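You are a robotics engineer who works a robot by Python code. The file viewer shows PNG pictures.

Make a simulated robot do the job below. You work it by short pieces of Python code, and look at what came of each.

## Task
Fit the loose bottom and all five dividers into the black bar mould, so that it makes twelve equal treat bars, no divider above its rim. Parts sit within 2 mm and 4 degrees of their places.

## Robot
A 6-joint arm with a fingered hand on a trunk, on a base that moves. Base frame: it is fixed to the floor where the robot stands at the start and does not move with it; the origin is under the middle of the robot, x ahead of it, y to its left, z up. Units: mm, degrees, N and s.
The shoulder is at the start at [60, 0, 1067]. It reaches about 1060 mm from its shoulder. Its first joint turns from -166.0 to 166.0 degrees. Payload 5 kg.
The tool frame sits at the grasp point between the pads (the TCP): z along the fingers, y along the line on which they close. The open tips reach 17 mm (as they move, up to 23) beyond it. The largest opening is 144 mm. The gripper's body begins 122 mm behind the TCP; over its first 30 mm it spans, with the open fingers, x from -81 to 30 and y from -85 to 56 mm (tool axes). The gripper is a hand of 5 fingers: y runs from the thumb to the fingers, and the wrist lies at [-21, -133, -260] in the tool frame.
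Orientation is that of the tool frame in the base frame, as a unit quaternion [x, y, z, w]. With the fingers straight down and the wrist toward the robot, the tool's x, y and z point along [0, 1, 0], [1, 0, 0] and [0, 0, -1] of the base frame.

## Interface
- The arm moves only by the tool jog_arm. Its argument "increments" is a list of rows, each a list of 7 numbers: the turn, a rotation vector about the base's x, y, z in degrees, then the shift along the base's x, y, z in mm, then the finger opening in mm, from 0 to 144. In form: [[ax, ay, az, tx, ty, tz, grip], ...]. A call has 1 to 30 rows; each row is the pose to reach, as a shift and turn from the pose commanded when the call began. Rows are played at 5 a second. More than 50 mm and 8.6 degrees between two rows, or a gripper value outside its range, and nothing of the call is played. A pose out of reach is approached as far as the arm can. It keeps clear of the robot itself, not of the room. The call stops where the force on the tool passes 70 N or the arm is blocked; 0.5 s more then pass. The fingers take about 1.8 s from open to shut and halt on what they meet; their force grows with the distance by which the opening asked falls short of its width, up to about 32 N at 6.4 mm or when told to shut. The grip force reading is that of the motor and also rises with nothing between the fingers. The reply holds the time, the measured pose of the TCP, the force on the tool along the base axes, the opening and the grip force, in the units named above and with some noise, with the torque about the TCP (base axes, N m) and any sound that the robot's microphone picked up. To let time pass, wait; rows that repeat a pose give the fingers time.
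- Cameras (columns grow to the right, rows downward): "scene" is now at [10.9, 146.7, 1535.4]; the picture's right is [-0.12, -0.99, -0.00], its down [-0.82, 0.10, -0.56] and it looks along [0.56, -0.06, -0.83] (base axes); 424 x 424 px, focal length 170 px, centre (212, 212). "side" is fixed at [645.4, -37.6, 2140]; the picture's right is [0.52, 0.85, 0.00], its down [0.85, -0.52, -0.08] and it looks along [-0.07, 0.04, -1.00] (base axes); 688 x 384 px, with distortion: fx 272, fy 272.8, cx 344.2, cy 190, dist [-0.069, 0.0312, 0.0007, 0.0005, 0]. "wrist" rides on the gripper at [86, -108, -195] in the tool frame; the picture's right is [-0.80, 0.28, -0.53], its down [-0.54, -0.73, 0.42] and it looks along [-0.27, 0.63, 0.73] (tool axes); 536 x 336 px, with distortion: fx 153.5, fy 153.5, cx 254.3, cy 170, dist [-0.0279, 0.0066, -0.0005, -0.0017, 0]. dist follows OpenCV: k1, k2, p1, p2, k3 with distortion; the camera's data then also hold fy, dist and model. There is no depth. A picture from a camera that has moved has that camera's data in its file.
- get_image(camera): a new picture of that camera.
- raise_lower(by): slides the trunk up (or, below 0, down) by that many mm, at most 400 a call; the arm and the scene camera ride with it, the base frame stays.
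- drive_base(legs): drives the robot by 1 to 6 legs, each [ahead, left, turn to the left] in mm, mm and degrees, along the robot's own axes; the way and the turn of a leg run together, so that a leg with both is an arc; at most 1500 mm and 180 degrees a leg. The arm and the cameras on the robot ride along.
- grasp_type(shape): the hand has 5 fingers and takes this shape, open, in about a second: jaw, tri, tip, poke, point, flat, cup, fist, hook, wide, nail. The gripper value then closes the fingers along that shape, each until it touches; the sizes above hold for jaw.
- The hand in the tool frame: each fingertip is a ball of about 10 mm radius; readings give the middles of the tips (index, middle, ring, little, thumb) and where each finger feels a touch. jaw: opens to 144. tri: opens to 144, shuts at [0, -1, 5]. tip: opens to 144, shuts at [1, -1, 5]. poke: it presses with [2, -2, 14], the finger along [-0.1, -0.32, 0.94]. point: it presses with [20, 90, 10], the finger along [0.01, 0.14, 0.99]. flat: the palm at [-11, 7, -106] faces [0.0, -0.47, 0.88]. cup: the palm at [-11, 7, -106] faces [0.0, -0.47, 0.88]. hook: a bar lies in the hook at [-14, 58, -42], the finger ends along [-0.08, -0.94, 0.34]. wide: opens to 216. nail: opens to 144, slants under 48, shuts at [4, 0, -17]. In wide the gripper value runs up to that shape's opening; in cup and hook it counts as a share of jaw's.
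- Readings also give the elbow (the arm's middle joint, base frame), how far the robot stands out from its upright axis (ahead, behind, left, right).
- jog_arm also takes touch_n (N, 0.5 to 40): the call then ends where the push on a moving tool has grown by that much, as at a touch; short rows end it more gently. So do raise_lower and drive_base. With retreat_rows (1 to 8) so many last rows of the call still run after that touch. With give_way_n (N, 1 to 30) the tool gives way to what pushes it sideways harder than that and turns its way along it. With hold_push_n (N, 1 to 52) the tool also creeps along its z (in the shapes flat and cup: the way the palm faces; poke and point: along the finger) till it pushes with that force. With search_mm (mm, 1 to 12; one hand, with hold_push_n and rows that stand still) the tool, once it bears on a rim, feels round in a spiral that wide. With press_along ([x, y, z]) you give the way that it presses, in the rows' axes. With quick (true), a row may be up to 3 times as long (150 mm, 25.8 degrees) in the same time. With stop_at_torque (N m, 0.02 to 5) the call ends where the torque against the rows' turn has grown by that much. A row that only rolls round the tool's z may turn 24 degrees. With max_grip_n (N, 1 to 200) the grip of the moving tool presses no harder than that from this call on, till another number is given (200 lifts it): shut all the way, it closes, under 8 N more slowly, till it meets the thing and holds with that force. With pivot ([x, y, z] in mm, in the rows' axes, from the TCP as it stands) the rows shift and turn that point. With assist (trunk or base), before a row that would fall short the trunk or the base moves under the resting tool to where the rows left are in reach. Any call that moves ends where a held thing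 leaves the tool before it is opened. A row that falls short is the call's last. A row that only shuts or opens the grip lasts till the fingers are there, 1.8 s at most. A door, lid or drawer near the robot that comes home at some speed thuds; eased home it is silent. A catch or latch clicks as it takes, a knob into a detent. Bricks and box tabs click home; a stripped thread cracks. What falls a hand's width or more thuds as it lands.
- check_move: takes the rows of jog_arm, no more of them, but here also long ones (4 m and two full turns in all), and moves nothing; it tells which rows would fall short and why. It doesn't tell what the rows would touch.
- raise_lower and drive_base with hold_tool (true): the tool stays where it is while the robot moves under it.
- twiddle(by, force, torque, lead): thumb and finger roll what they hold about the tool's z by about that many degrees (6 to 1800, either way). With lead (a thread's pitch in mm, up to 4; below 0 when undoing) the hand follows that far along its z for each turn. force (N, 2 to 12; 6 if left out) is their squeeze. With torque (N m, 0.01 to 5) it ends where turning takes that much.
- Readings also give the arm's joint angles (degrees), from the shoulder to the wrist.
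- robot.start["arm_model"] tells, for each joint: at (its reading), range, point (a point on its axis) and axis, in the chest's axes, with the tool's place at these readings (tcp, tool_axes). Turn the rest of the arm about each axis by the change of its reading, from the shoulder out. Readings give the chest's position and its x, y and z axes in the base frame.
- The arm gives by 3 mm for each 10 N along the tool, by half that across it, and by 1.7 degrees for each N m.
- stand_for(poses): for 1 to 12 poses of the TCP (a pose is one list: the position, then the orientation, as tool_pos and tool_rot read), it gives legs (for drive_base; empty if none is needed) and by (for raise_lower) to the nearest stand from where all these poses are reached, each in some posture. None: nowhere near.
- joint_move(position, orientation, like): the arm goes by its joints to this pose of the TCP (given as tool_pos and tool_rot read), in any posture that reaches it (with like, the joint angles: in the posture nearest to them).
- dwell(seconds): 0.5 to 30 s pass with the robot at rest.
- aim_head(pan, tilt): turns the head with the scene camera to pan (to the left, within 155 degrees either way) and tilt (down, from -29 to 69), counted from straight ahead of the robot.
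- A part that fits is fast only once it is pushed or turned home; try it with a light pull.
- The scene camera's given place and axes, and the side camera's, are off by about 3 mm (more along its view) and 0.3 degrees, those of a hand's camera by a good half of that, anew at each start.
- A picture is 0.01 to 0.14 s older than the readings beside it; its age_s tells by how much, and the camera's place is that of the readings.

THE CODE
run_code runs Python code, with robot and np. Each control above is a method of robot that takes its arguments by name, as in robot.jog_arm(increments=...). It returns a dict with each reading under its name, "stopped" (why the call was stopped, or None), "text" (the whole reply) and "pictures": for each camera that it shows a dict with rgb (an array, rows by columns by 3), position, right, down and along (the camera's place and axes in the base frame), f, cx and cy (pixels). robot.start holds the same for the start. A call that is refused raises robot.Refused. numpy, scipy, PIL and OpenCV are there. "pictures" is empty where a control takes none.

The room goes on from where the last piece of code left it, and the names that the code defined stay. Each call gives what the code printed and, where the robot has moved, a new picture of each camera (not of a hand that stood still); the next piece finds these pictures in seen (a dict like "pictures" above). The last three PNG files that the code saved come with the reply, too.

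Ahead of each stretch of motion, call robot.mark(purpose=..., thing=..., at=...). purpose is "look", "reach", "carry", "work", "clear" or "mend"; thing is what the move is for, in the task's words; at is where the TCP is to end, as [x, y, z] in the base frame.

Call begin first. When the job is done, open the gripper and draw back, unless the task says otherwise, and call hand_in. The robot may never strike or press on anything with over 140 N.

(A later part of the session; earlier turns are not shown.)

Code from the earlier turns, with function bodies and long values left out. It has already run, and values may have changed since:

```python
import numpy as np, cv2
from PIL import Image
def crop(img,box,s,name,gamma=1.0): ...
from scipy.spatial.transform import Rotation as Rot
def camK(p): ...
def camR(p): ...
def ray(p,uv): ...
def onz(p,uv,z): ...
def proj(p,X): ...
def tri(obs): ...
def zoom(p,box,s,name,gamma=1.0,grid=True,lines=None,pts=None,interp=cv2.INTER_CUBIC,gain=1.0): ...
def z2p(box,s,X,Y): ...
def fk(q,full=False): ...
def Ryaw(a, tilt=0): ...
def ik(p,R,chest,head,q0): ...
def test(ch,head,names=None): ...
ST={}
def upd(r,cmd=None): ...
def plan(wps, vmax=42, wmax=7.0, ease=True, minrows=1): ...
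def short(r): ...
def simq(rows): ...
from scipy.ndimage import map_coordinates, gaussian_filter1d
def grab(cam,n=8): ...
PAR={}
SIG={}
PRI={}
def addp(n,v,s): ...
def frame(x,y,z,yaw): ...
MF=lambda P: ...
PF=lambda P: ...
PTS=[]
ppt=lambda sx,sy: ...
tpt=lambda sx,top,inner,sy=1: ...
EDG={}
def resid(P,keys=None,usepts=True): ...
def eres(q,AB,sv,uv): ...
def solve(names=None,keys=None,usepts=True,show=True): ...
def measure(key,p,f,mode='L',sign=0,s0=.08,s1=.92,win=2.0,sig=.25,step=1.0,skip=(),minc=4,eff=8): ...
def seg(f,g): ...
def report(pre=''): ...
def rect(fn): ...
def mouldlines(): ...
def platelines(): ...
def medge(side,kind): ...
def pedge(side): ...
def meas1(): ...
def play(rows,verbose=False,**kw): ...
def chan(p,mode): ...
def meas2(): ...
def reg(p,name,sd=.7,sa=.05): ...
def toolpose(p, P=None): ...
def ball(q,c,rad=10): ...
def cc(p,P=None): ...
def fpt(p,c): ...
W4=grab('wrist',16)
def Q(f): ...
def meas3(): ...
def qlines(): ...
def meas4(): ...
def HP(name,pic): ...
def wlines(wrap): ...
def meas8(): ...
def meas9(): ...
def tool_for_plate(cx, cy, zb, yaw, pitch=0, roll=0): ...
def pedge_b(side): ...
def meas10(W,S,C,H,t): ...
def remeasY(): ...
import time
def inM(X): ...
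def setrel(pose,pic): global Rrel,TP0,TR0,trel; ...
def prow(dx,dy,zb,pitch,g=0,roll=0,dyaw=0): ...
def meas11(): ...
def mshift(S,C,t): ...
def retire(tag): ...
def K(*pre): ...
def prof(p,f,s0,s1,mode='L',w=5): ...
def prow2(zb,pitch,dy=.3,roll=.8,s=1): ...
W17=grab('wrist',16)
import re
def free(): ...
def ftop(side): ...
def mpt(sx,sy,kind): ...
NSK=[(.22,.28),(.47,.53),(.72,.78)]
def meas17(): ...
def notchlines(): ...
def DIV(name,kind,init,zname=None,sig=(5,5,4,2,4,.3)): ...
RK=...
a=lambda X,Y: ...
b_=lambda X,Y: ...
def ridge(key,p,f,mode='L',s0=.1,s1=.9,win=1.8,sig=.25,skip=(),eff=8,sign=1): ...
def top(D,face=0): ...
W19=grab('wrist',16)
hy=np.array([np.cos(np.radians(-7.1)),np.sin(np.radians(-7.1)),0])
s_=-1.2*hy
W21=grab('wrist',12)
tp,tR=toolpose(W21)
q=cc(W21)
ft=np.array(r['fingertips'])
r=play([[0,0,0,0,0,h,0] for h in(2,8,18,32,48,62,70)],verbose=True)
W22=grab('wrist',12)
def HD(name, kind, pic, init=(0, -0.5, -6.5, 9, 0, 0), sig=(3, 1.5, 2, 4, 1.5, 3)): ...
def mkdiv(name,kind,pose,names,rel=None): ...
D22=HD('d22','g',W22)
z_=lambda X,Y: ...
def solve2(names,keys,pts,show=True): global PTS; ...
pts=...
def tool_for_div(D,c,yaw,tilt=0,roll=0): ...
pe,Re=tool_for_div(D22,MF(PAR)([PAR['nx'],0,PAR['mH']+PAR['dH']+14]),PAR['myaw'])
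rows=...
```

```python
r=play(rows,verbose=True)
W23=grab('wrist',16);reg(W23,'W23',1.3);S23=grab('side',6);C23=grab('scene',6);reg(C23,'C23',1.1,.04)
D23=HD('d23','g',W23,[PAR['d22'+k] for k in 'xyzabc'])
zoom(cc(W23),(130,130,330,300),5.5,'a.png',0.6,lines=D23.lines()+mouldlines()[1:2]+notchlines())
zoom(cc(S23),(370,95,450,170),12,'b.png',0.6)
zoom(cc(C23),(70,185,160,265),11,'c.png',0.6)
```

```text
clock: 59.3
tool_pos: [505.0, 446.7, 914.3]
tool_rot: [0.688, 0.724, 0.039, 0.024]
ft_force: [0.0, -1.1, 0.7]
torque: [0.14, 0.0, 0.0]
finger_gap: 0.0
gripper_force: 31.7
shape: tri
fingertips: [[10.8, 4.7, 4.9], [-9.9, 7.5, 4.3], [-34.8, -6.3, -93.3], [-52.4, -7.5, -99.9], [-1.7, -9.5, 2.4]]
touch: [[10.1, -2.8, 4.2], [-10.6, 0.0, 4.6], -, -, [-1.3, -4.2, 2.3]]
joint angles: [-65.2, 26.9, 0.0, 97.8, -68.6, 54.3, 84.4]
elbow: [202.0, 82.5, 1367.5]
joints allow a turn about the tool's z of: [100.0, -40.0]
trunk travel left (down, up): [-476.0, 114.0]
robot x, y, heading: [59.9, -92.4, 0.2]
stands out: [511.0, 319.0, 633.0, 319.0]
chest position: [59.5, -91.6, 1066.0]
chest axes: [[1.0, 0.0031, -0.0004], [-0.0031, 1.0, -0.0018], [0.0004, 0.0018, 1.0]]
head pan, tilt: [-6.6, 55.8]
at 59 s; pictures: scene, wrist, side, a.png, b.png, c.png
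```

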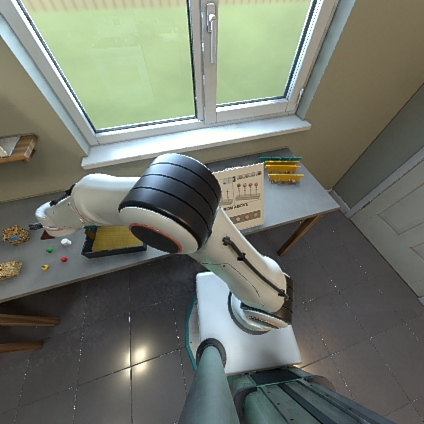

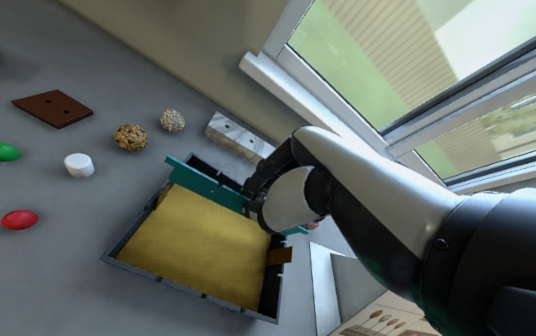

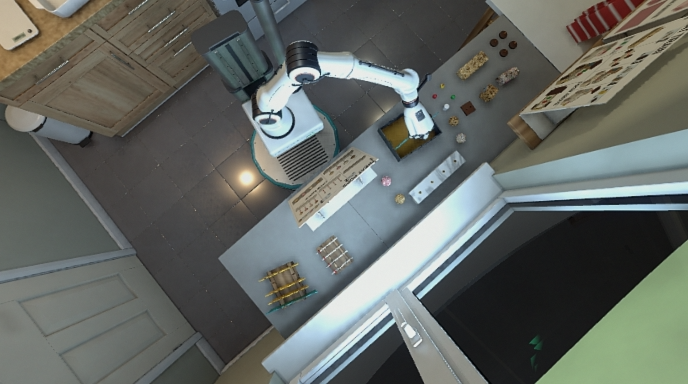

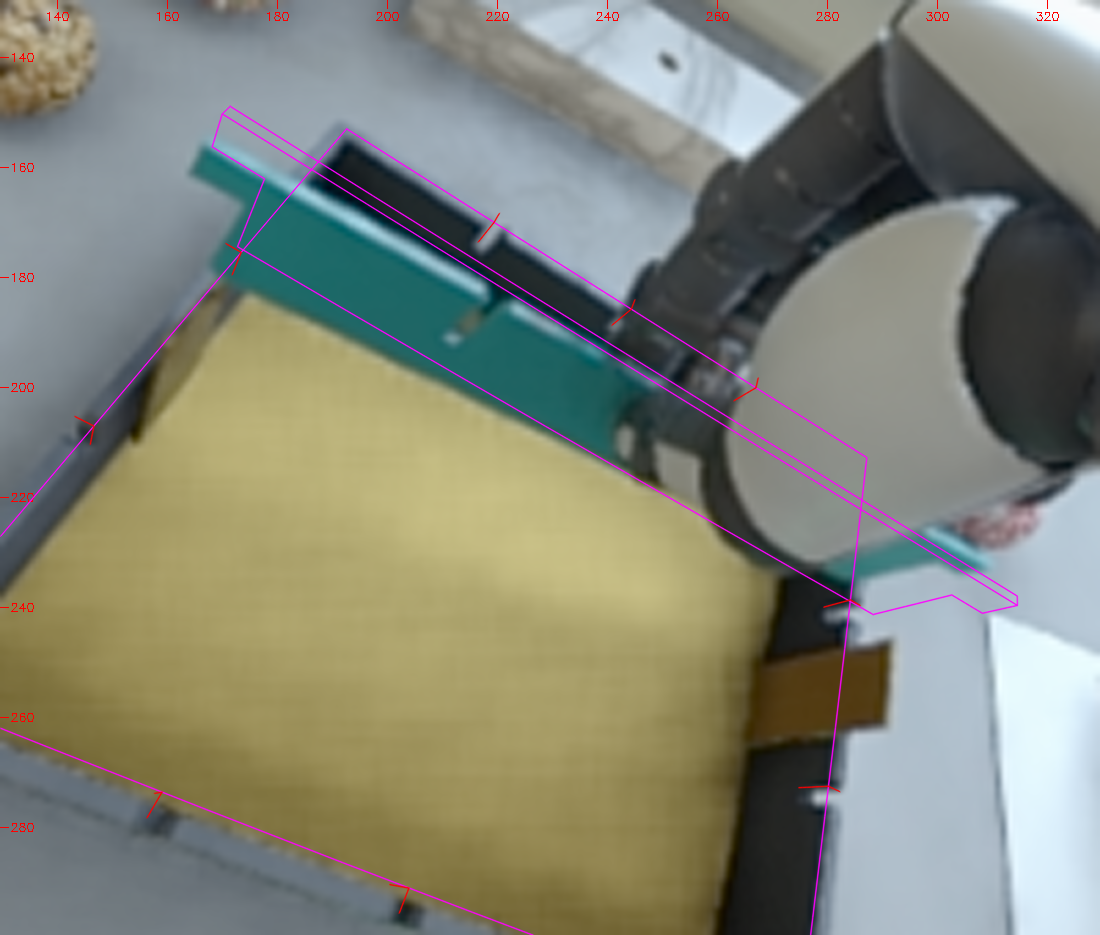

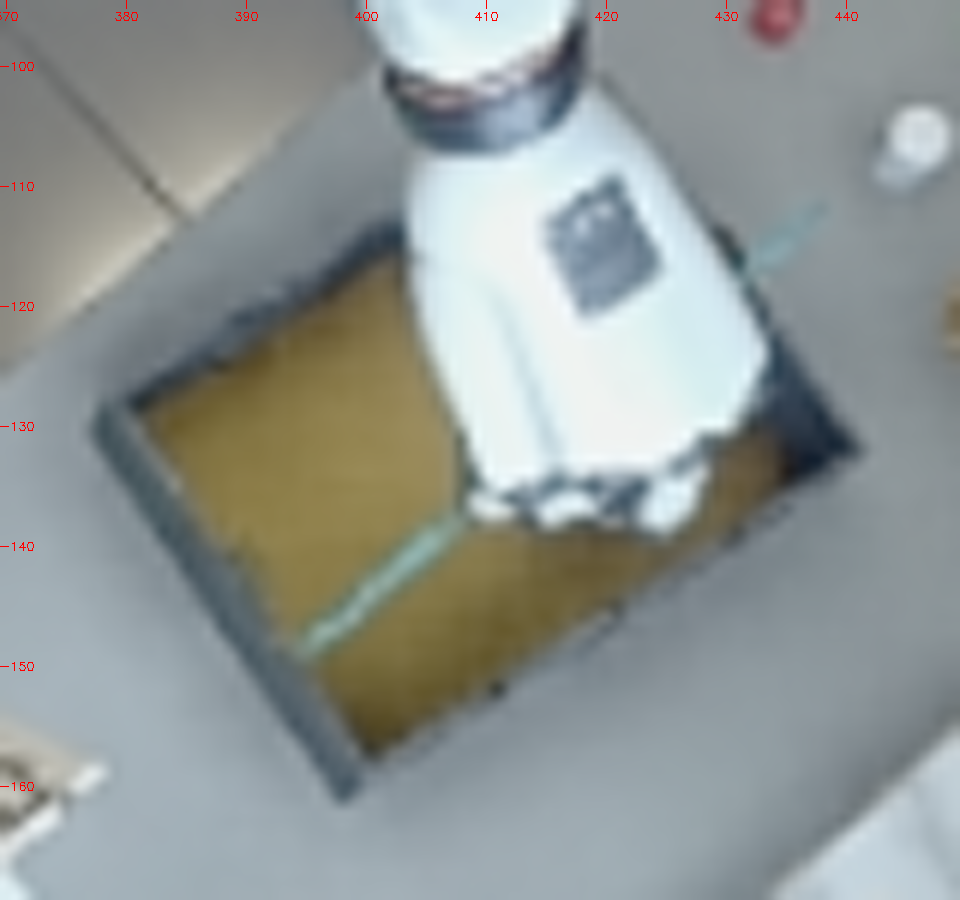

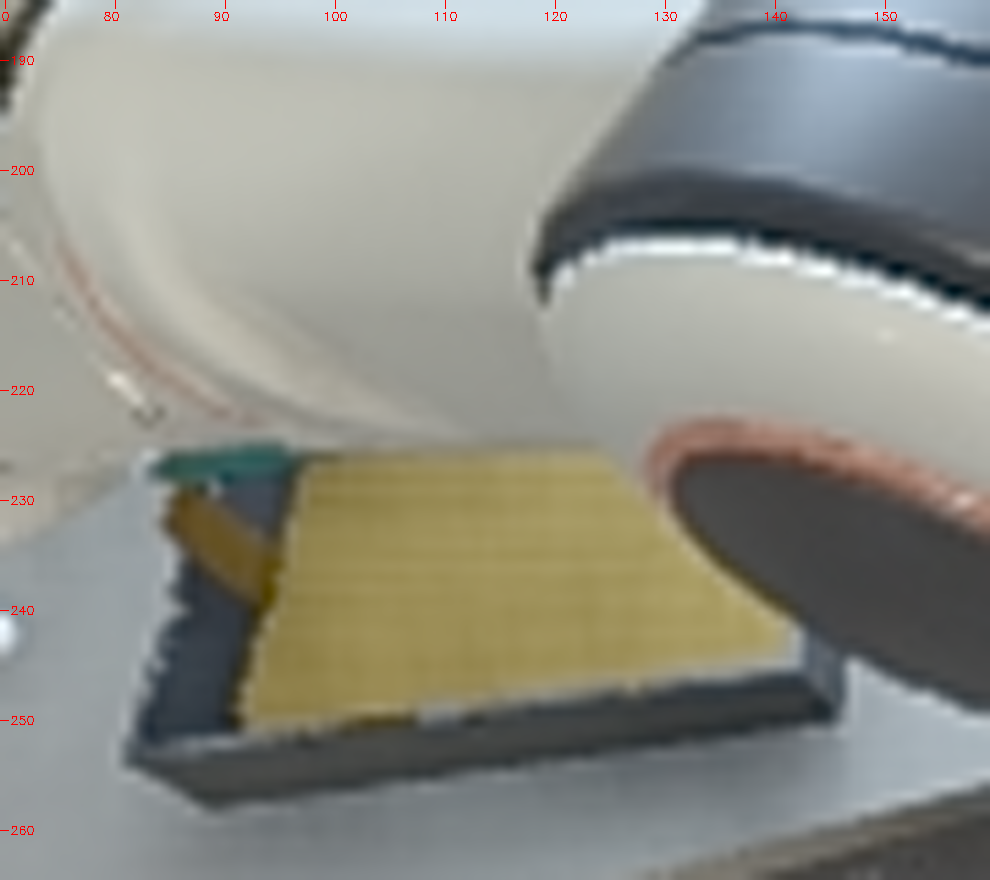

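```python
zoom(W23,(90,140,230,300),7,'a.png',0.55,interp=cv2.INTER_LANCZOS4)
zoom(W23,(230,215,320,330),9,'b.png',0.55,interp=cv2.INTER_LANCZOS4)
```

```text
at 59 s; pictures: a.png, b.png
```

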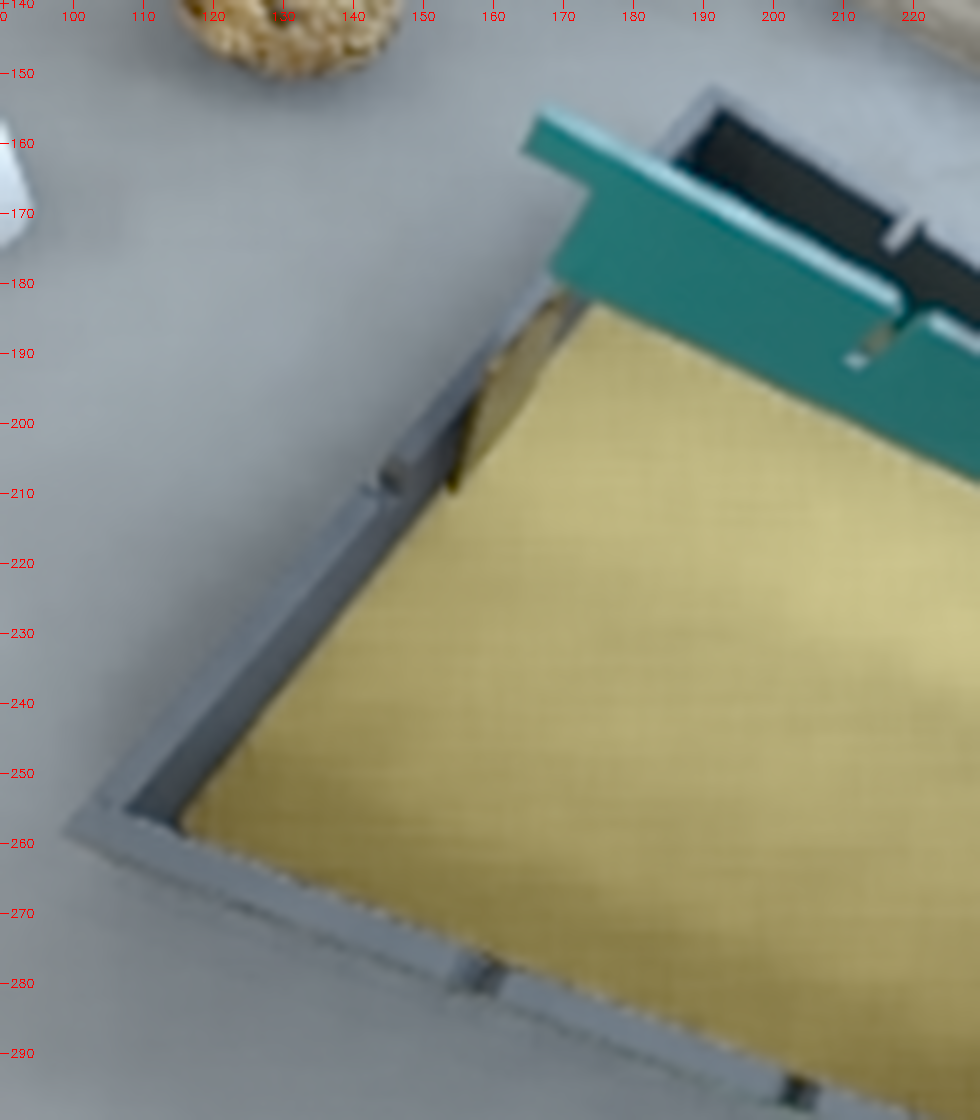

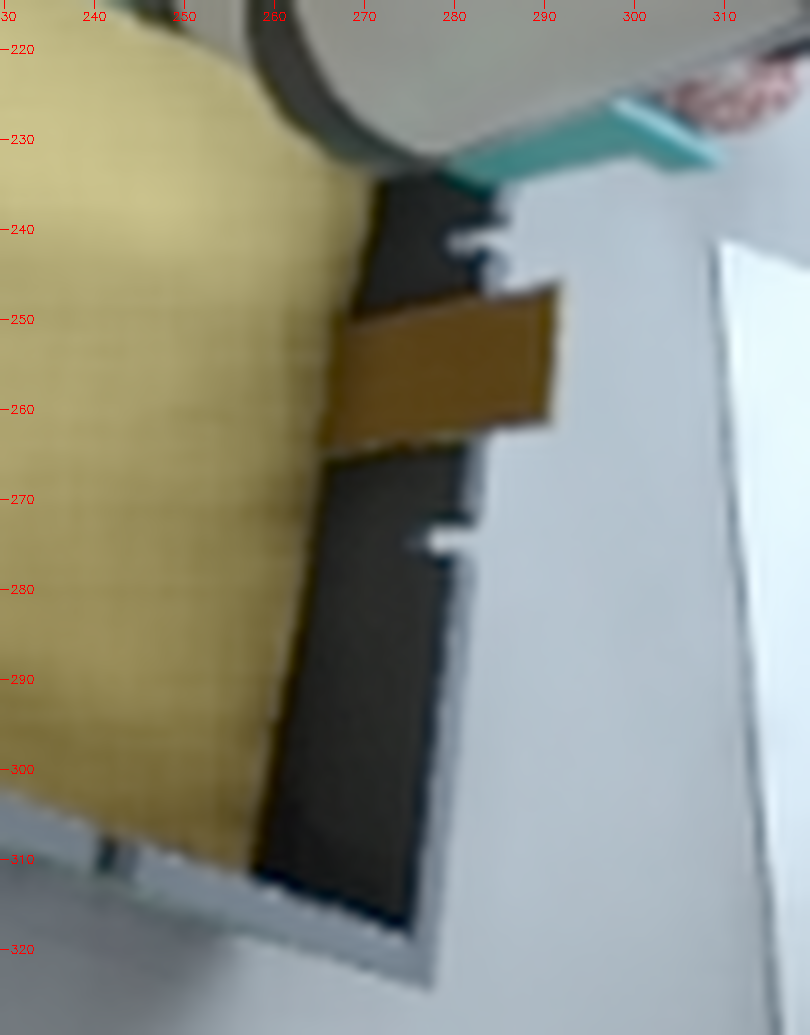

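```python
za=lambda X,Y:z2p((90,140),7,X,Y); zb=lambda X,Y:z2p((230,215),9,X,Y)
pts=[(W23,mpt(*s_),u,.5) for s_,u in[((-1,1,'in'),za(120,812)),((-1,1,'top'),za(60,832)),((1,1,'in'),za(721,107)),((-1,-1,'in'),zb(412,940)),((-1,-1,'top'),zb(433,992))]]
def wn(w): return [w+'_d'+a for a in 'xyz']+[w+'_a'+a for a in 'xyz']
for a in 'xyz': SIG['W23_d'+a]=3
solve2(wn('W23'),[],pts)
def mould0(t,W,fin=(.55,.97),rin=[(.28,.85)],lin=(.04,.27)):
    measure(t+'Nin',W,medge('N','in'),'B',sign=-1,skip=NSK,s0=.12,s1=.9,win=2.5,sig=.3,eff=12)
    measure(t+'Ntop',W,medge('N','top'),sign=1,s0=.25,s1=.95,skip=NSK,win=2,minc=1.5,sig=.3,eff=10)
    measure(t+'Rin',W,medge('R','in'),sign=1,s0=.03,s1=.28,win=2.5,sig=.2)
    measure(t+'Fin',W,medge('F','in'),sign=1,s0=fin[0],s1=fin[1],skip=NSK,win=2.5,sig=.2)
    measure(t+'Lin',W,medge('L','in'),sign=-1,s0=lin[0],s1=lin[1],win=2,minc=2,sig=.25)
    measure(t+'Lin2',W,medge('L','in'),sign=-1,s0=.9,s1=.98,win=2,minc=2,sig=.25,eff=3)
mould0('W23m',W23);solve2(wn('W23'),K('W23m'),[]);mould0('W23m',W23);report('W23m')
dpts=[(W23,D23(*s_),u,.5) for s_,u in[((1,'tip'),za(538,112)),((1,'tipb'),za(519,152)),((1,'inner'),za(590,191)),((1,'bot'),za(544,276)),((1,'slot',0),za(916,308)),((-1,'tip'),zb(724,166)),((-1,'inner'),zb(638,154)),((-1,'bot'),zb(490,196))]]
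SIG['d23c']=8;SIG['d23b']=6;PRI['d23y']=-1
solve2(D23.names,[],dpts)
def div0(t,W,D,right=True):
    g=D.kind=='g';sk=[(.24,.31)] if g else []
    ridge(t+'top',W,top(D),'L',s0=.03,s1=.42 if g else .38,skip=sk,sig=.2)
    if right: ridge(t+'topR',W,top(D),'L',s0=.915,s1=.985,sig=.25,eff=4)
    measure(t+'bot',W,seg(D(1,'bot'),D(-1,'bot')),'R',s0=.05,s1=.45,sig=.25)
    measure(t+'endL',W,seg(D(1,'inner'),D(1,'bot')),'R',s0=.2,s1=.75,sig=.25,eff=4)
    measure(t+'earL',W,seg(D(1,'tipb'),D(1,'inner')),'R',s0=.2,s1=.8,sig=.25,eff=3)
    measure(t+'tipL',W,seg(D(1,'tip'),D(1,'tipb')),'R',s0=.3,s1=.8,sig=.3,eff=2,step=.7)
    if right:
        measure(t+'endR',W,seg(D(-1,'inner'),D(-1,'bot')),'R',s0=.15,s1=.7,sig=.25,eff=4)
        measure(t+'earR',W,seg(D(-1,'tipb'),D(-1,'inner')),'R',s0=.2,s1=.8,sig=.3,eff=2,step=.7)
        measure(t+'tipR',W,seg(D(-1,'tip'),D(-1,'tipb')),'R',s0=.3,s1=.8,sig=.3,eff=2,step=.7)
for i in range(2): div0('W23d',W23,D23);solve2(D23.names,K('W23d'),[])
report('W23d')
ridge('S23d',S23,top(D23),'B',s0=.65,s1=.93,win=2,sig=.2);report('S23')
def divinM(D):
    o,R=D.pose(PAR);E=inM([D(e,w,0)(PAR) for e in(1,-1) for w in('inner','bot')])
    print('top mid',inM(o).round(1),'| L inner,bot',E[0].round(1),E[1].round(1),'| R inner,bot',E[2].round(1),E[3].round(1),'| yaw %.2f tilt %.2f roll %.2f'%(np.degrees(np.arctan2(R[1,0],R[0,0]))-PAR['myaw'],np.degrees(np.arcsin(-R[2,0])),np.degrees(np.arcsin(R[2,1]))))
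divinM(D23)
zoom(cc(W23),(90,130,330,330),4.6,'a.png',0.6,lines=D23.lines()+mouldlines()[:2]+notchlines())
```

```text
rms 0.64 W23_dx=1.93±0.32 W23_dy=1.30±0.40 W23_dz=-0.19±0.76 W23_ax=-0.00±0.05 W23_ay=-0.01±0.05 W23_az=-0.02±0.05
rms 0.95 W23_dx=1.06±0.36 W23_dy=0.57±0.33 W23_dz=-0.39±0.22 W23_ax=-0.19±0.08 W23_ay=0.01±0.05 W23_az=-0.22±0.06
W23mNin:n107 m-0.06 s0.38 | W23mNtop:n108 m-0.18 s0.34 | W23mRin:n16 m-2.20 s0.12 | W23mFin:n44 m+0.18 s0.07 | W23mLin:n42 m+0.02 s0.15 | W23mLin2:n6 m+0.04 s0.05 | 
rms 0.89 d23x=-5.40±0.38 d23y=0.16±0.58 d23z=-6.35±0.98 d23a=6.80±0.93 d23b=4.14±0.47 d23c=5.98±0.31
rms 0.44 d23x=-4.43±0.55 d23y=0.22±0.69 d23z=-5.83±1.31 d23a=6.47±0.34 d23b=3.71±0.60 d23c=5.80±0.36
rms 0.44 d23x=-4.42±0.55 d23y=0.23±0.69 d23z=-5.78±1.31 d23a=6.48±0.35 d23b=3.72±0.60 d23c=5.79±0.36
W23dtop:n65 m-0.10 s0.07 | W23dtopR:n7 m+0.02 s0.16 | W23dbot:n61 m-0.02 s0.11 | W23dendL:n7 m-0.19 s0.11 | W23dearL:n7 m+0.27 s0.04 | W23dtipL:n4 m+0.76 s0.05 | W23dendR:n8 m+0.08 s0.10 | W23dearR:n4 m-0.27 s0.07 | W23dtipR:n4 m-0.23 s0.19 | 
S23d:n16 m+0.30 s0.33 | 
top mid [ 24.9  -1.  120.6] | L inner,bot [ 11.4 118.  116.8] [ 10.6 121.   80.9] | R inner,bot [  38.  -117.7   96.5] [  37.2 -114.7   60.7] | yaw 6.49 tilt 0.62 roll 4.88
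at 59 s; pictures: a.png
```

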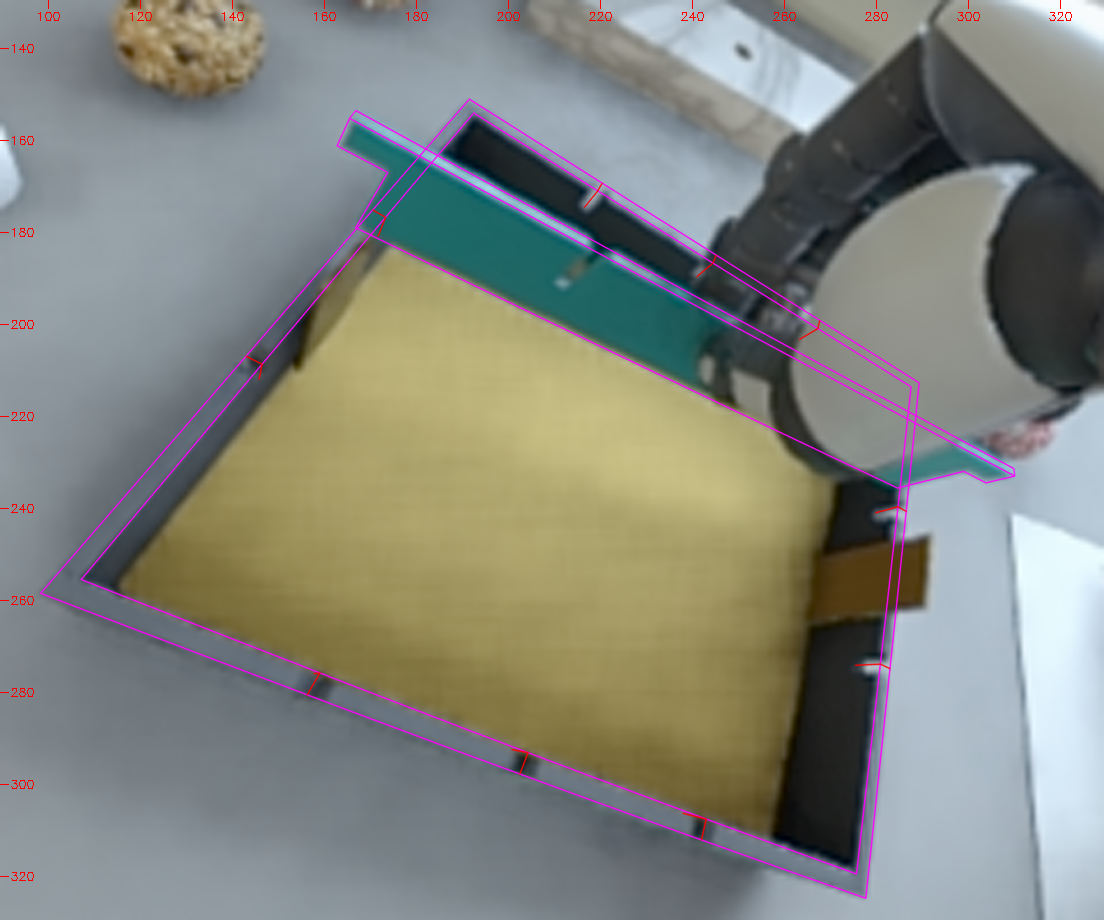

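```python
EXT={}
_resid=resid
def resid(P,keys=None,usepts=True):
    r_=_resid(P,keys,usepts) if (keys is None or len(keys) or (usepts and len(PTS))) else np.zeros(0)
    e=[np.atleast_1d(f(P)) for k,f in EXT.items() if keys is None or k in keys]
    return np.concatenate([r_]+e)
def K(*pre): return [k for k in list(EDG)+list(EXT) if k.startswith(pre)]
def touchplane(key,D,r,sig=.6):
    t=eval(r['text'].split('touch: ')[1].split('\n')[0].replace('-,','None,').replace('-]','None]'))
    if t[0] is None or t[1] is None or t[4] is None: print('touch incomplete',t);return
    m=((np.array(t[0])+t[1])/2+t[4])/2
    def f(P):
        o,R=D.rel(P); return (m-o)@R[:,0]/sig
    EXT[key]=f
touchplane('W23dtouch',D23,r)
def mould0(t,W,fin=(.55,.97),lin=(.04,.27),w=1.3,extra=()):
    measure(t+'Nin',W,medge('N','in'),'B',sign=-1,skip=NSK+list(extra),s0=.12,s1=.9,win=w,sig=.3,eff=12)
    measure(t+'Ntop',W,medge('N','top'),sign=1,s0=.25,s1=.95,skip=NSK+list(extra),win=w,minc=1.5,sig=.3,eff=10)
    measure(t+'Rin',W,medge('R','in'),sign=1,s0=.03,s1=.28,win=w,sig=.2)
    measure(t+'Fin',W,medge('F','in'),sign=1,s0=fin[0],s1=fin[1],skip=NSK,win=w,sig=.2)
    measure(t+'Lin',W,medge('L','in'),sign=-1,s0=lin[0],s1=lin[1],win=w,minc=2,sig=.25)
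    measure(t+'Lin2',W,medge('L','in'),sign=-1,s0=.9,s1=.98,win=w,minc=2,sig=.25,eff=3)
solve2(wn('W23'),[],pts,show=False)
for i in range(2): mould0('W23m',W23);solve2(wn('W23'),K('W23m'),[],show=i)
report('W23m')
# tab edges as a height reference
addp('tz',82,4);addp('tdx',0,1);addp('tdy',0,1)
def mtab(sx,sy,topz=True,inner=1): return lambda P:MF(P)([sx*P['tw']+P['tdx'],sy*(P['pA']-.5-inner*3)+P['tdy'],P['tz'] if topz else 6])
measure('W23mtabT',W23,seg(mtab(-1,-1,inner=1),mtab(1,-1,inner=1)),'L',s0=.2,s1=.8,win=2,eff=4)
measure('W17tabT',W17,seg(mtab(-1,-1,inner=1),mtab(1,-1,inner=1)),'L',s0=.2,s1=.8,win=2,eff=4)
for a in 'xyz': SIG['W23_d'+a]=1.1
EXT['tabtouch']=lambda P:((lambda tp,tR:(tp+tR@[6.3,-28.6,16.1])[2])(*toolpose(W4,P))+.5-P['z0']-P['tH'])/.8
EXT['y2touch']=lambda P:(lambda tp,tR:(tR.T@(RK['y2'].pose(P)[0]-tp))[1:]-[39.0,2.4])(*toolpose(W19,P))/.7
for k in K('W18b','W19b','W18e','W19e','W19ry2'): EDG.pop(k)
for n in list(PAR):
    if re.match(r'(d22[xyzabc]$|W2[012]_|C23_)',n): SIG[n]=None
for n,v in dict(gL=119,yL=89,dH=50,eH=14,earL=14,dt=3).items(): PRI[n]=v
SIG.update(gL=.4,yL=.4,dt=.2)
for k in RK: SIG['r'+k+'_tilt']=1.5
t0=time.time();solve(free());print(time.time()-t0)
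report('W23');report('W17');print({k:np.round(f(PAR),2) for k,f in EXT.items()});divinM(D23)
```

```text
rms 0.47 W23_dx=1.22±0.34 W23_dy=0.71±0.33 W23_dz=-0.21±0.22 W23_ax=-0.15±0.08 W23_ay=0.00±0.05 W23_az=-0.18±0.06
W23mNin:n107 m-0.03 s0.38 | W23mNtop:n108 m-0.17 s0.35 | W23mRin:n30 m-0.14 s0.18 | W23mFin:n44 m+0.17 s0.06 | W23mLin:n42 m+0.02 s0.15 | W23mLin2:n6 m+0.02 s0.05 | 
rms 0.28 side_t0=-0.95±2.71 side_r0=0.06±0.11 side_t1=0.60±2.58 side_r1=-0.08±0.12 side_t2=-3.16±1.91 side_r2=0.23±0.19 scene_t0=1.36±2.18 scene_r0=0.05±0.16 scene_t1=-0.13±2.36 scene_r1=-0.06±0.16 scene_t2=-2.22±2.52 scene_r2=0.04±0.15 wrist_t0=1.71±0.63 wrist_r0=0.29±0.07 wrist_t1=-0.08±0.59 wrist_r1=0.09±0.08 wrist_t2=-0.51±0.79 wrist_r2=0.03±0.07 pp=-0.44±0.13 z0=801.28±0.98 mx=477.67±0.75 my=441.69±0.68 myaw=2.26±0.09 mB=94.64±0.24 mA=124.41±0.27 mt=4.78±0.08 mH=56.85±0.95 lw=14.05±0.37 lh=3.00±2.00 px=724.07±0.63 py=53.21±0.66 pyaw=12.14±0.10 pB=89.20±0.28 pA=119.20±0.37 pt=1.58±0.96 tw=12.84±0.20 tH=79.23±0.98 tt=3.66±0.41 W2_dx=-0.28±0.61 W2_ax=0.06±0.05 W2_dy=-0.30±0.58 W2_ay=0.01±0.05 W2_dz=-0.19±0.50 W2_az=0.02±0.04 W3_dx=0.49±0.56 W3_ax=0.00±0.04 W3_dy=0.34±0.52 W3_ay=0.00±0.05 W3_dz=-0.26±0.44 W3_az=0.02±0.04 bdx=0.81±1.80 bdy=-1.20±1.42 bda=0.08±0.19 W1_dx=-0.09±1.00 W1_ax=0.00±0.05 W1_dy=0.45±0.91 W1_ay=0.01±0.05 W1_dz=-0.09±0.66 W1_az=0.01±0.05 fy=0.58±0.93 fz=-0.13±1.07 W4_dx=0.55±0.78 W4_ax=-0.02±0.05 W4_dy=0.26±0.67 W4_ay=-0.03±0.05 W4_dz=1.02±0.72 W4_az=-0.01±0.05 W5_dx=-0.71±0.61 W5_ax=-0.01±0.04 W5_dy=-0.48±0.56 W5_ay=0.04±0.05 W5_dz=-0.59±0.47 W5_az=0.07±0.05 qx=730.96±0.67 qy=26.68±0.69 qyaw=12.49±0.10 W6_dx=-1.30±0.61 W6_ax=0.02±0.04 W6_dy=-0.08±0.55 W6_ay=-0.03±0.05 W6_dz=-0.05±0.47 W6_az=-0.09±0.05 W8_dx=-0.02±1.10 W8_ax=0.00±0.05 W8_dy=0.58±0.80 W8_ay=-0.00±0.05 W8_dz=0.12±0.78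 W8_az=0.00±0.05 W9_dx=-0.01±1.10 W9_ax=-0.00±0.05 W9_dy=0.37±0.70 W9_ay=-0.00±0.05 W9_dz=0.13±0.77 W9_az=-0.01±0.05 mx_a=478.17±0.77 my_a=442.54±0.75 myaw_a=1.69±0.14 W16_dx=-0.62±0.67 W16_ax=-0.01±0.05 W16_dy=0.36±0.73 W16_ay=0.00±0.05 W16_dz=0.21±0.65 W16_az=0.00±0.05 W17_dx=0.58±0.66 W17_ax=0.01±0.05 W17_dy=-1.44±0.72 W17_ay=0.01±0.05 W17_dz=-0.03±0.65 W17_az=-0.00±0.05 nx=30.50±2.00 ny=60.11±0.70 nd=10.00±3.00 W18_dx=0.15±0.69 W18_ax=-0.00±0.05 W18_dy=0.71±0.88 W18_ay=0.00±0.05 W18_dz=0.05±0.75 W18_az=-0.02±0.05 gL=119.09±0.31 yL=89.36±0.34 earL=13.40±0.23 eH=13.05±0.37 dH=48.74±0.90 dt=2.90±0.20 rz=857.86±1.07 ry1_x=733.52±0.77 ry1_y=-446.68±0.95 ry1_z=0.04±0.29 ry1_yaw=-7.10±0.13 ry1_tilt=0.29±0.64 ry1_roll=-0.01±0.10 rg1_x=771.57±0.79 rg1_y=-450.67±0.96 rg1_z=-0.08±0.29 rg1_yaw=-7.07±0.15 rg1_tilt=-0.32±0.68 rg1_roll=-0.00±0.10 ry2_x=809.52±0.83 ry2_y=-455.34±1.03 ry2_z=0.11±0.30 ry2_yaw=-6.97±0.29 ry2_tilt=-0.32±0.96 ry2_roll=-0.00±0.10 ry3_x=847.06±0.90 ry3_y=-460.16±1.05 ry3_z=0.04±0.29 ry3_yaw=-7.19±0.30 ry3_tilt=-0.19±1.04 ry3_roll=-0.00±0.10 rg2_x=885.60±0.97 rg2_y=-464.75±1.07 rg2_z=-0.10±0.30 rg2_yaw=-6.89±0.28 rg2_tilt=-0.44±1.14 rg2_roll=-0.00±0.10 W19_dx=-0.02±0.69 W19_ax=-0.01±0.05 W19_dy=0.01±1.09 W19_ay=-0.00±0.05 W19_dz=0.08±0.75 W19_az=0.01±0.05 W23_dx=1.18±0.81 W23_ax=-0.02±0.05 W23_dy=-0.04±0.81 W23_ay=-0.00±0.05 W23_dz=-0.05±0.61 W23_az=-0.02±0.05 d23x=-3.80±0.74 d23y=-0.46±0.54 d23z=-7.50±1.13 d23a=7.14±0.62 d23b=4.14±0.51 d23c=6.17±0.35 tz=83.15±1.08 tdx=0.00±1.00 tdy=-0.46±0.51
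73.98018765449524
W23mNin:n107 m-0.04 s0.39 | W23mNtop:n108 m-0.10 s0.34 | W23mRin:n30 m-0.06 s0.18 | W23mFin:n44 m+0.05 s0.06 | W23mLin:n42 m-0.05 s0.14 | W23mLin2:n6 m+0.04 s0.05 | W23dtop:n65 m-0.04 s0.07 | W23dtopR:n7 m+0.03 s0.16 | W23dbot:n61 m+0.00 s0.10 | W23dendL:n7 m-0.10 s0.08 | W23dearL:n7 m+0.03 s0.04 | W23dtipL:n4 m+0.29 s0.03 | W23dendR:n8 m+0.02 s0.12 | W23dearR:n4 m-0.04 s0.07 | W23dtipR:n4 m+0.01 s0.20 | W23mtabT:n9 m-0.01 s0.11 | 
W17Fin:n62 m-0.03 s0.14 | W17Rin:n54 m-0.00 s0.10 | W17Nin:n96 m+0.09 s0.20 | W17Lin:n20 m-0.01 s0.20 | W17Rtop:n48 m+0.04 s0.10 | W17tabT:n10 m-0.01 s0.01 | 
{'W23dtouch': np.float64(-1.22), 'tabtouch': np.float64(-0.54), 'y2touch': array([-1.21,  1.48])}
top mid [ 25.3  -1.3 120.9] | L inner,bot [ 11.  117.6 118.7] [  9.7 120.7  83.2] | R inner,bot [  38.7 -117.9   97. ] [  37.5 -114.8   61.5] | yaw 6.84 tilt 1.40 roll 5.22
at 59 s; pictures: none, as the robot has not moved
```

```python
robot.mark(purpose="mend",thing="first long (green) divider",at=[509,443,908])
PAR['nx']=30.3
def drow(D,W,x,y,ztop,yaw=0,tilt=0,roll=0,g=0,across=False):
    TP,TR=toolpose(W);p,R=tool_for_div(D,MF(PAR)([x,y,ztop]),PAR['myaw']+yaw+(90 if across else 0),tilt,roll)
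    return list(Rot.from_matrix(R@TR.T).as_rotvec(degrees=True))+list(p-TP)+[g]
H=PAR['mH'];dH=PAR['dH']
rows=np.array([drow(D23,W23,27,-1,124,5,1,5),drow(D23,W23,30.3,-.5,124,1.5,.5,4.5),drow(D23,W23,30.3,0,121,0,0,2.5),drow(D23,W23,30.3,0,115,0,0,.5),drow(D23,W23,30.3,0,H+dH+6,0,0,0),drow(D23,W23,30.3,0,H+dH+6,0,0,0)]);print(rows.round(2))
r=play(rows,verbose=True,max_grip_n=14)
def look(t,prev,kind='g',sd=1.3):
    W=grab('wrist',16);reg(W,f'W{t}',sd);S=grab('side',6)
    D=HD(f'd{t}',kind,W,[PAR[prev.name+k] for k in 'xyzabc'],sig=(2,1,1,2.5,3,4))
    for a in 'xyz': PAR[f'W{t}_d'+a]=PAR[prev.pic['id']+'_d'+a] if hasattr(prev,'pic') else 0
    D.pic=W;D.S=S;D.r=ST['r']
    return W,S,D
D23.pic=W23
W24,S24,D24=look(24,D23)
zoom(cc(W24),(90,130,330,330),4.6,'a.png',0.6,lines=D24.lines()+mouldlines()[1:2]+notchlines())
```

```text
[[-0.16 -0.44 -1.75  1.86  0.32  3.13  0.  ]
 [-0.61 -0.98 -5.29  5.45  0.82  3.11  0.  ]
 [-2.57 -1.67 -6.81  5.6   1.02  0.    0.  ]
 [-4.56 -1.86 -6.78  5.61  0.76 -6.11  0.  ]
 [-5.06 -1.91 -6.78  5.61  0.69 -9.55  0.  ]
 [-5.06 -1.91 -6.78  5.61  0.69 -9.55  0.  ]]
clock: 61.4
tool_pos: [511.8, 446.7, 905.1]
tool_rot: [0.726, 0.684, 0.017, 0.068]
ft_force: [-0.5, 0.3, -1.0]
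torque: [0.0, -0.02, 0.02]
finger_gap: 0.7
gripper_force: 14.2
shape: tri
fingertips: [[12.0, 5.8, 5.5], [-12.8, 7.0, 3.6], [-34.8, -6.3, -93.3], [-52.4, -7.5, -99.9], [-1.0, -9.3, 2.7]]
touch: [[12.4, -2.3, 3.6], [-12.6, -1.0, 4.3], -, -, [-0.2, -5.1, 4.2]]
joint angles: [-67.1, 32.9, 0.0, 90.3, -71.6, 66.9, 81.9]
elbow: [206.7, 115.7, 1341.9]
joints allow a turn about the tool's z of: [80.0, -50.0]
trunk travel left (down, up): [-476.0, 114.0]
robot x, y, heading: [59.9, -92.4, 0.2]
stands out: [514.0, 319.0, 667.0, 319.0]
chest position: [59.6, -91.4, 1065.9]
chest axes: [[1.0, 0.0031, -0.0005], [-0.0031, 1.0, -0.002], [0.0005, 0.002, 1.0]]
head pan, tilt: [-6.6, 55.8]
at 61 s; pictures: scene, wrist, side, a.png
```

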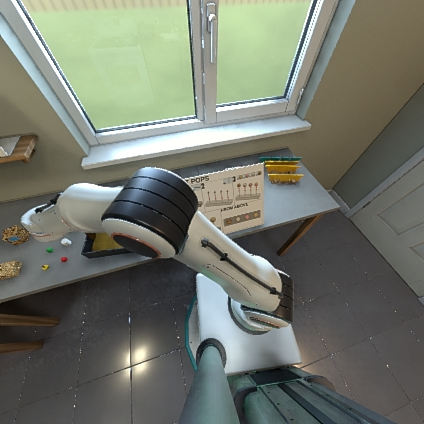

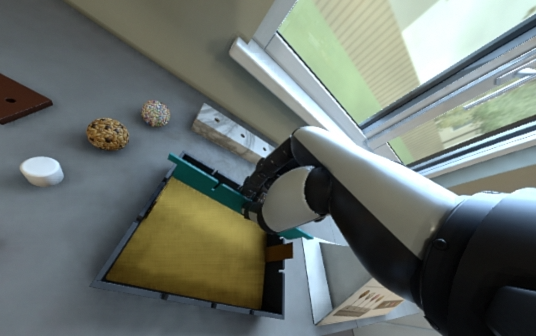

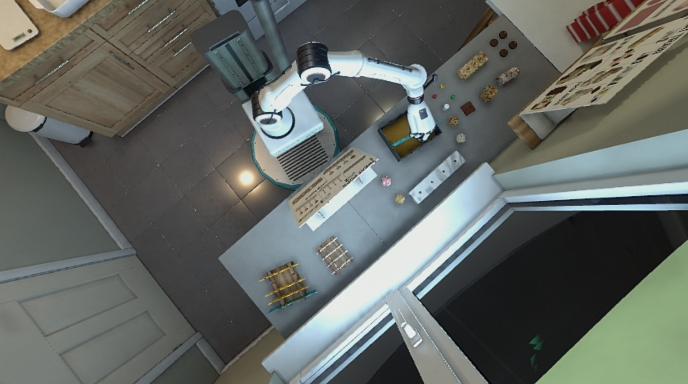

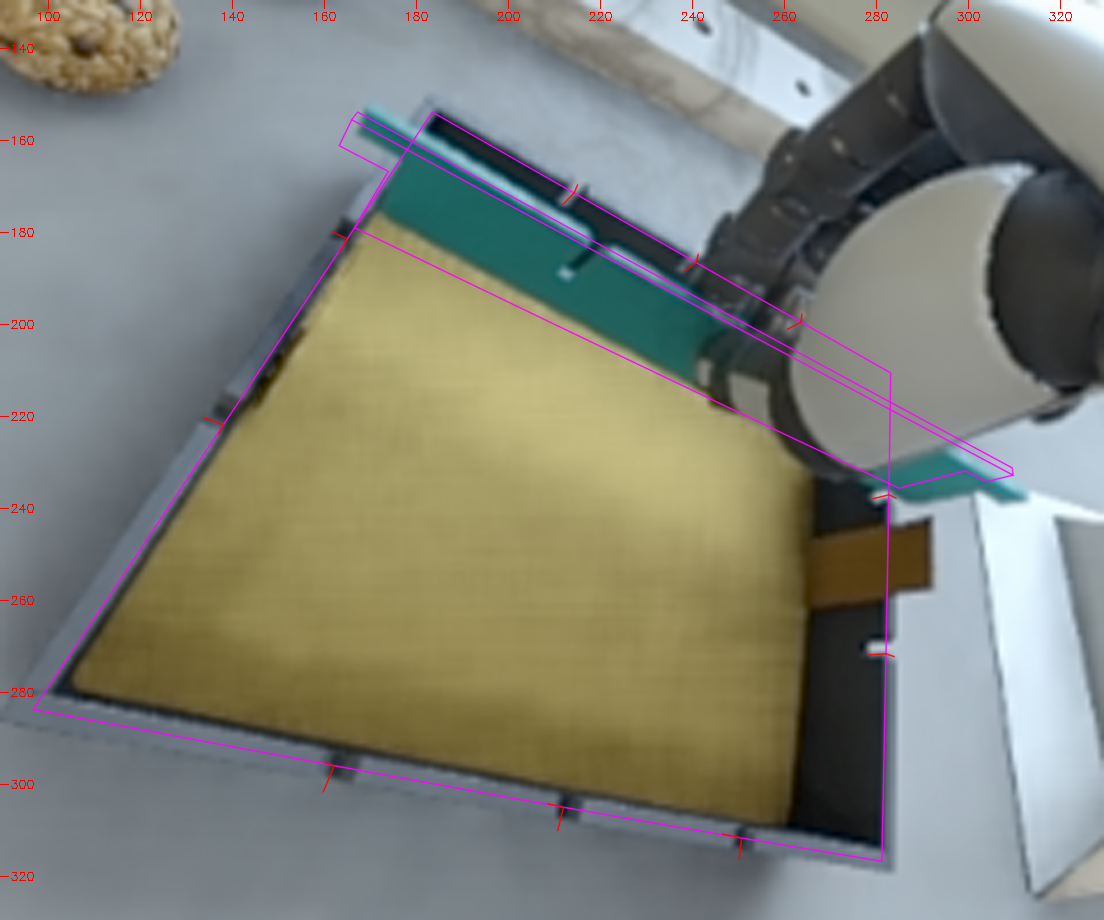

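```python
from scipy.ndimage import gaussian_filter
from scipy.optimize import minimize
import itertools
def coarse(W,specs,names,grids,sig=.9):
    # specs: (segfn, mode, sign, s0, s1)
    G={}
    for _,m,_,_,_ in specs:
        if m not in G:
            I=W['f32']; I=np.sqrt(I+5)
            I={'L':I.mean(2),'B':I[...,2],'R':I[...,0],'G':I[...,1]-I[...,0],'Y':(I[...,0]+I[...,1])/2-I[...,2]}[m]
            G[m]=(gaussian_filter(I,sig,order=(0,1)),gaussian_filter(I,sig,order=(1,0)))
    def score(x):
        P=dict(PAR);P.update(zip(names,x));q=cc(W,P);tot=0
        for f,m,sg,s0,s1 in specs:
            A,B=np.array(f(P));u=proj(q,A+np.outer(np.linspace(s0,s1,14),B-A));t=u[-1]-u[0];t/=np.linalg.norm(t)
            g=map_coordinates(G[m][0],u.T[::-1],order=1)*-t[1]+map_coordinates(G[m][1],u.T[::-1],order=1)*t[0]
            tot+=np.tanh((g*sg if sg else np.abs(g))/.8).mean()
        return -tot
    x0=np.array([PAR[n] for n in names]);c=[x0+np.array(d) for d in itertools.product(*grids)]
    best=min(c,key=score);st=[max(.3,(g[1]-g[0])/2) if len(g)>1 else .7 for g in grids]
    s=minimize(score,best,method='Nelder-Mead',options=dict(initial_simplex=np.vstack([best,best+np.diag(st)]),xatol=.05,fatol=1e-3))
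    PAR.update(zip(names,map(float,s.x)));return -s.fun/len(specs)
def fitmould0(W,**kw):
    w=W['id'];g=np.arange(-6,6.1,1.5)
    sp=[(medge('N','in'),'B',-1,.15,.9),(medge('R','in'),'L',1,.03,.28),(medge('F','in'),'L',1,.55,.97),(medge('L','in'),'L',-1,.04,.27)]
    sc=coarse(W,sp,[w+'_dx',w+'_dy'],[g,g])
    for a in 'xy': SIG[w+'_d'+a]=3
    for a in 'xyz': SIG[w+'_a'+a]=.1
    for i in range(2): mould0(w+'m',W,**kw);solve2(wn(w),K(w+'m'),[],show=i)
    print('score',round(sc,2),end=' ');report(w+'m')
def fitdiv0(D,right=True):
    W=D.pic;w=W['id'];m='G' if D.kind=='g' else 'Y'
    sp=[(seg(D(1,'bot'),D(-1,'bot')),m,-1,.05,.42),(top(D,-1),m,1,.03,.2),(seg(D(1,'inner'),D(1,'bot')),m,-1,.1,.9),(seg(D(1,'tipb'),D(1,'inner')),m,-1,.1,.9),(seg(D(-1,'inner'),D(-1,'bot')),m,1,.1,.7),(seg(D(-1,'tipb'),D(-1,'inner')),m,1,.1,.9)]
    n=D.name;sc=coarse(W,sp,[n+'x',n+'c',n+'b',n+'a'],[[-3,0,3],np.arange(-7.5,7.6,1.5),[-2,0,2],[0]])
    touchplane(w+'dtouch',D,D.r)
    for i in range(3): div0(w+'d',W,D,right);solve2(D.names,K(w+'d'),[],show=i==2)
    print('score',round(sc,2),end=' ');report(w+'d');divinM(D)
for k in 'y': PRI['d24y']=-1
fitmould0(W24);fitdiv0(D24)
ridge('S24d',S24,top(D24),'B',s0=.65,s1=.93,win=2,sig=.2);report('S24')
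def showM(D,name='a.png',box=(90,130,330,330),s=4.6): zoom(cc(D.pic),box,s,name,0.6,lines=D.lines()+mouldlines()[1:2]+notchlines())
showM(D24)
def trend(k):
    p,f,sv,uv,s=EDG[k];e=eres(cc(p),f(PAR),sv,uv);print(k,[round(float(np.median(c)),2) for c in np.array_split(e,6)])
for k in('W23mNin','W23mNtop','W24mNin','W24mNtop'):trend(k)
```

```text
few W24mRin
rms 0.3 W24_dx=-1.46±0.40 W24_dy=0.45±0.39 W24_dz=-0.29±0.37 W24_ax=-0.00±0.08 W24_ay=0.03±0.09 W24_az=0.03±0.08
score 0.94 W24mNin:n110 m+0.09 s0.18 | W24mNtop:n102 m-0.07 s0.28 | W24mFin:n47 m-0.01 s0.07 | W24mLin:n50 m-0.01 s0.08 | W24mLin2:n6 m+0.16 s0.50 | 
rms 0.55 d24x=-2.84±0.48 d24y=-1.79±0.44 d24z=-8.90±0.79 d24a=4.69±0.28 d24b=1.09±0.44 d24c=1.49±0.27
score 0.82 W24dtop:n64 m-0.10 s0.09 | W24dtopR:n8 m+0.19 s0.13 | W24dbot:n60 m+0.04 s0.09 | W24dendL:n7 m-0.46 s0.42 | W24dearL:n6 m+0.00 s0.08 | W24dtipL:n4 m+0.80 s0.08 | W24dendR:n8 m+0.06 s0.11 | W24dearR:n5 m+0.17 s0.08 | W24dtipR:n4 m+0.07 s0.08 | 
top mid [ 28.6   2.1 113.8] | L inner,bot [ 38.2 120.   94.6] [ 39.5 118.   59. ] | R inner,bot [  20.  -117.2  106.9] [  21.2 -119.1   71.3] | yaw -4.29 tilt -2.23 roll -2.97
S24d:n15 m+1.00 s0.35 | 
W23mNin [-0.2, -0.12, -0.03, -0.24, 0.37, 0.19]
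W23mNtop [0.25, -0.04, -0.17, -0.19, -0.14, -0.1]
W24mNin [-0.11, 0.04, 0.02, 0.15, 0.19, 0.23]
W24mNtop [0.16, 0.19, -0.32, -0.25, -0.18, -0.21]
at 61 s; pictures: a.png
```

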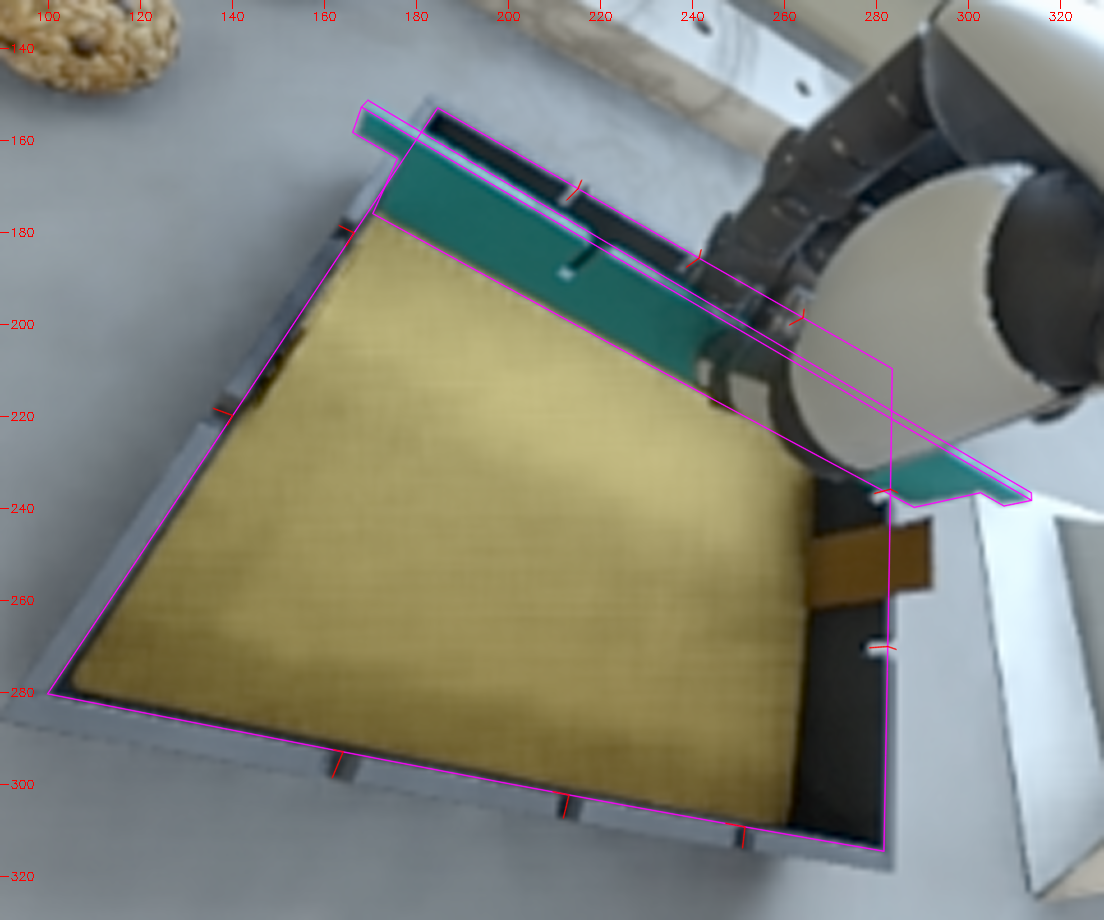

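```python
def midline(D,w=-24):
    def f(P):
        o,R=D.pose(P);L=P[D.kind+'L']+P['earL'];return o+R@[0,L,w],o+R@[0,-L,w]
    return f
def side0(D):
    t=D.pic['id']
    ridge(t+'dS',D.S,midline(D),'G',s0=.66,s1=.9,win=2,sig=.15,eff=8)
side0(D24);report('W24dS');trend('W24dS')
solve2(D24.names,K('W24d'),[]);report('W24d');divinM(D24)
a=np.hstack([zoom(cc(S24),(380,105,445,165),9,None,0.6,lines=l) for l in (None,D24.lines()[:1]+notchlines())]);Image.fromarray(a).save('b.png')
zoom(cc(W24),(155,143,215,193),16,'a.png',0.6,lines=D24.lines()+notchlines(),interp=cv2.INTER_LANCZOS4)
zoom(cc(W24),(265,215,325,265),16,'c.png',0.6,lines=D24.lines()+notchlines(),interp=cv2.INTER_LANCZOS4)
```

```text
W24dS:n13 m+0.00 s0.16 | 
W24dS [0.1, -0.1, -0.15, 0.0, -0.15, 0.1]
rms 0.58 d24x=-2.78±0.45 d24y=-1.74±0.38 d24z=-8.81±0.68 d24a=4.71±0.27 d24b=1.03±0.41 d24c=1.45±0.25
W24dtop:n64 m-0.10 s0.09 | W24dtopR:n8 m+0.19 s0.13 | W24dbot:n60 m+0.03 s0.08 | W24dendL:n7 m-0.45 s0.42 | W24dearL:n6 m+0.00 s0.08 | W24dtipL:n4 m+0.81 s0.08 | W24dendR:n8 m+0.05 s0.11 | W24dearR:n5 m+0.17 s0.08 | W24dtipR:n4 m+0.07 s0.08 | W24dS:n13 m+0.00 s0.16 | 
top mid [ 28.7   2.2 113.7] | L inner,bot [ 38.4 120.   94.4] [ 39.6 118.   58.8] | R inner,bot [  19.9 -117.1  106.9] [  21.2 -119.1   71.3] | yaw -4.33 tilt -2.21 roll -3.02
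at 61 s; pictures: b.png, a.png, c.png
```

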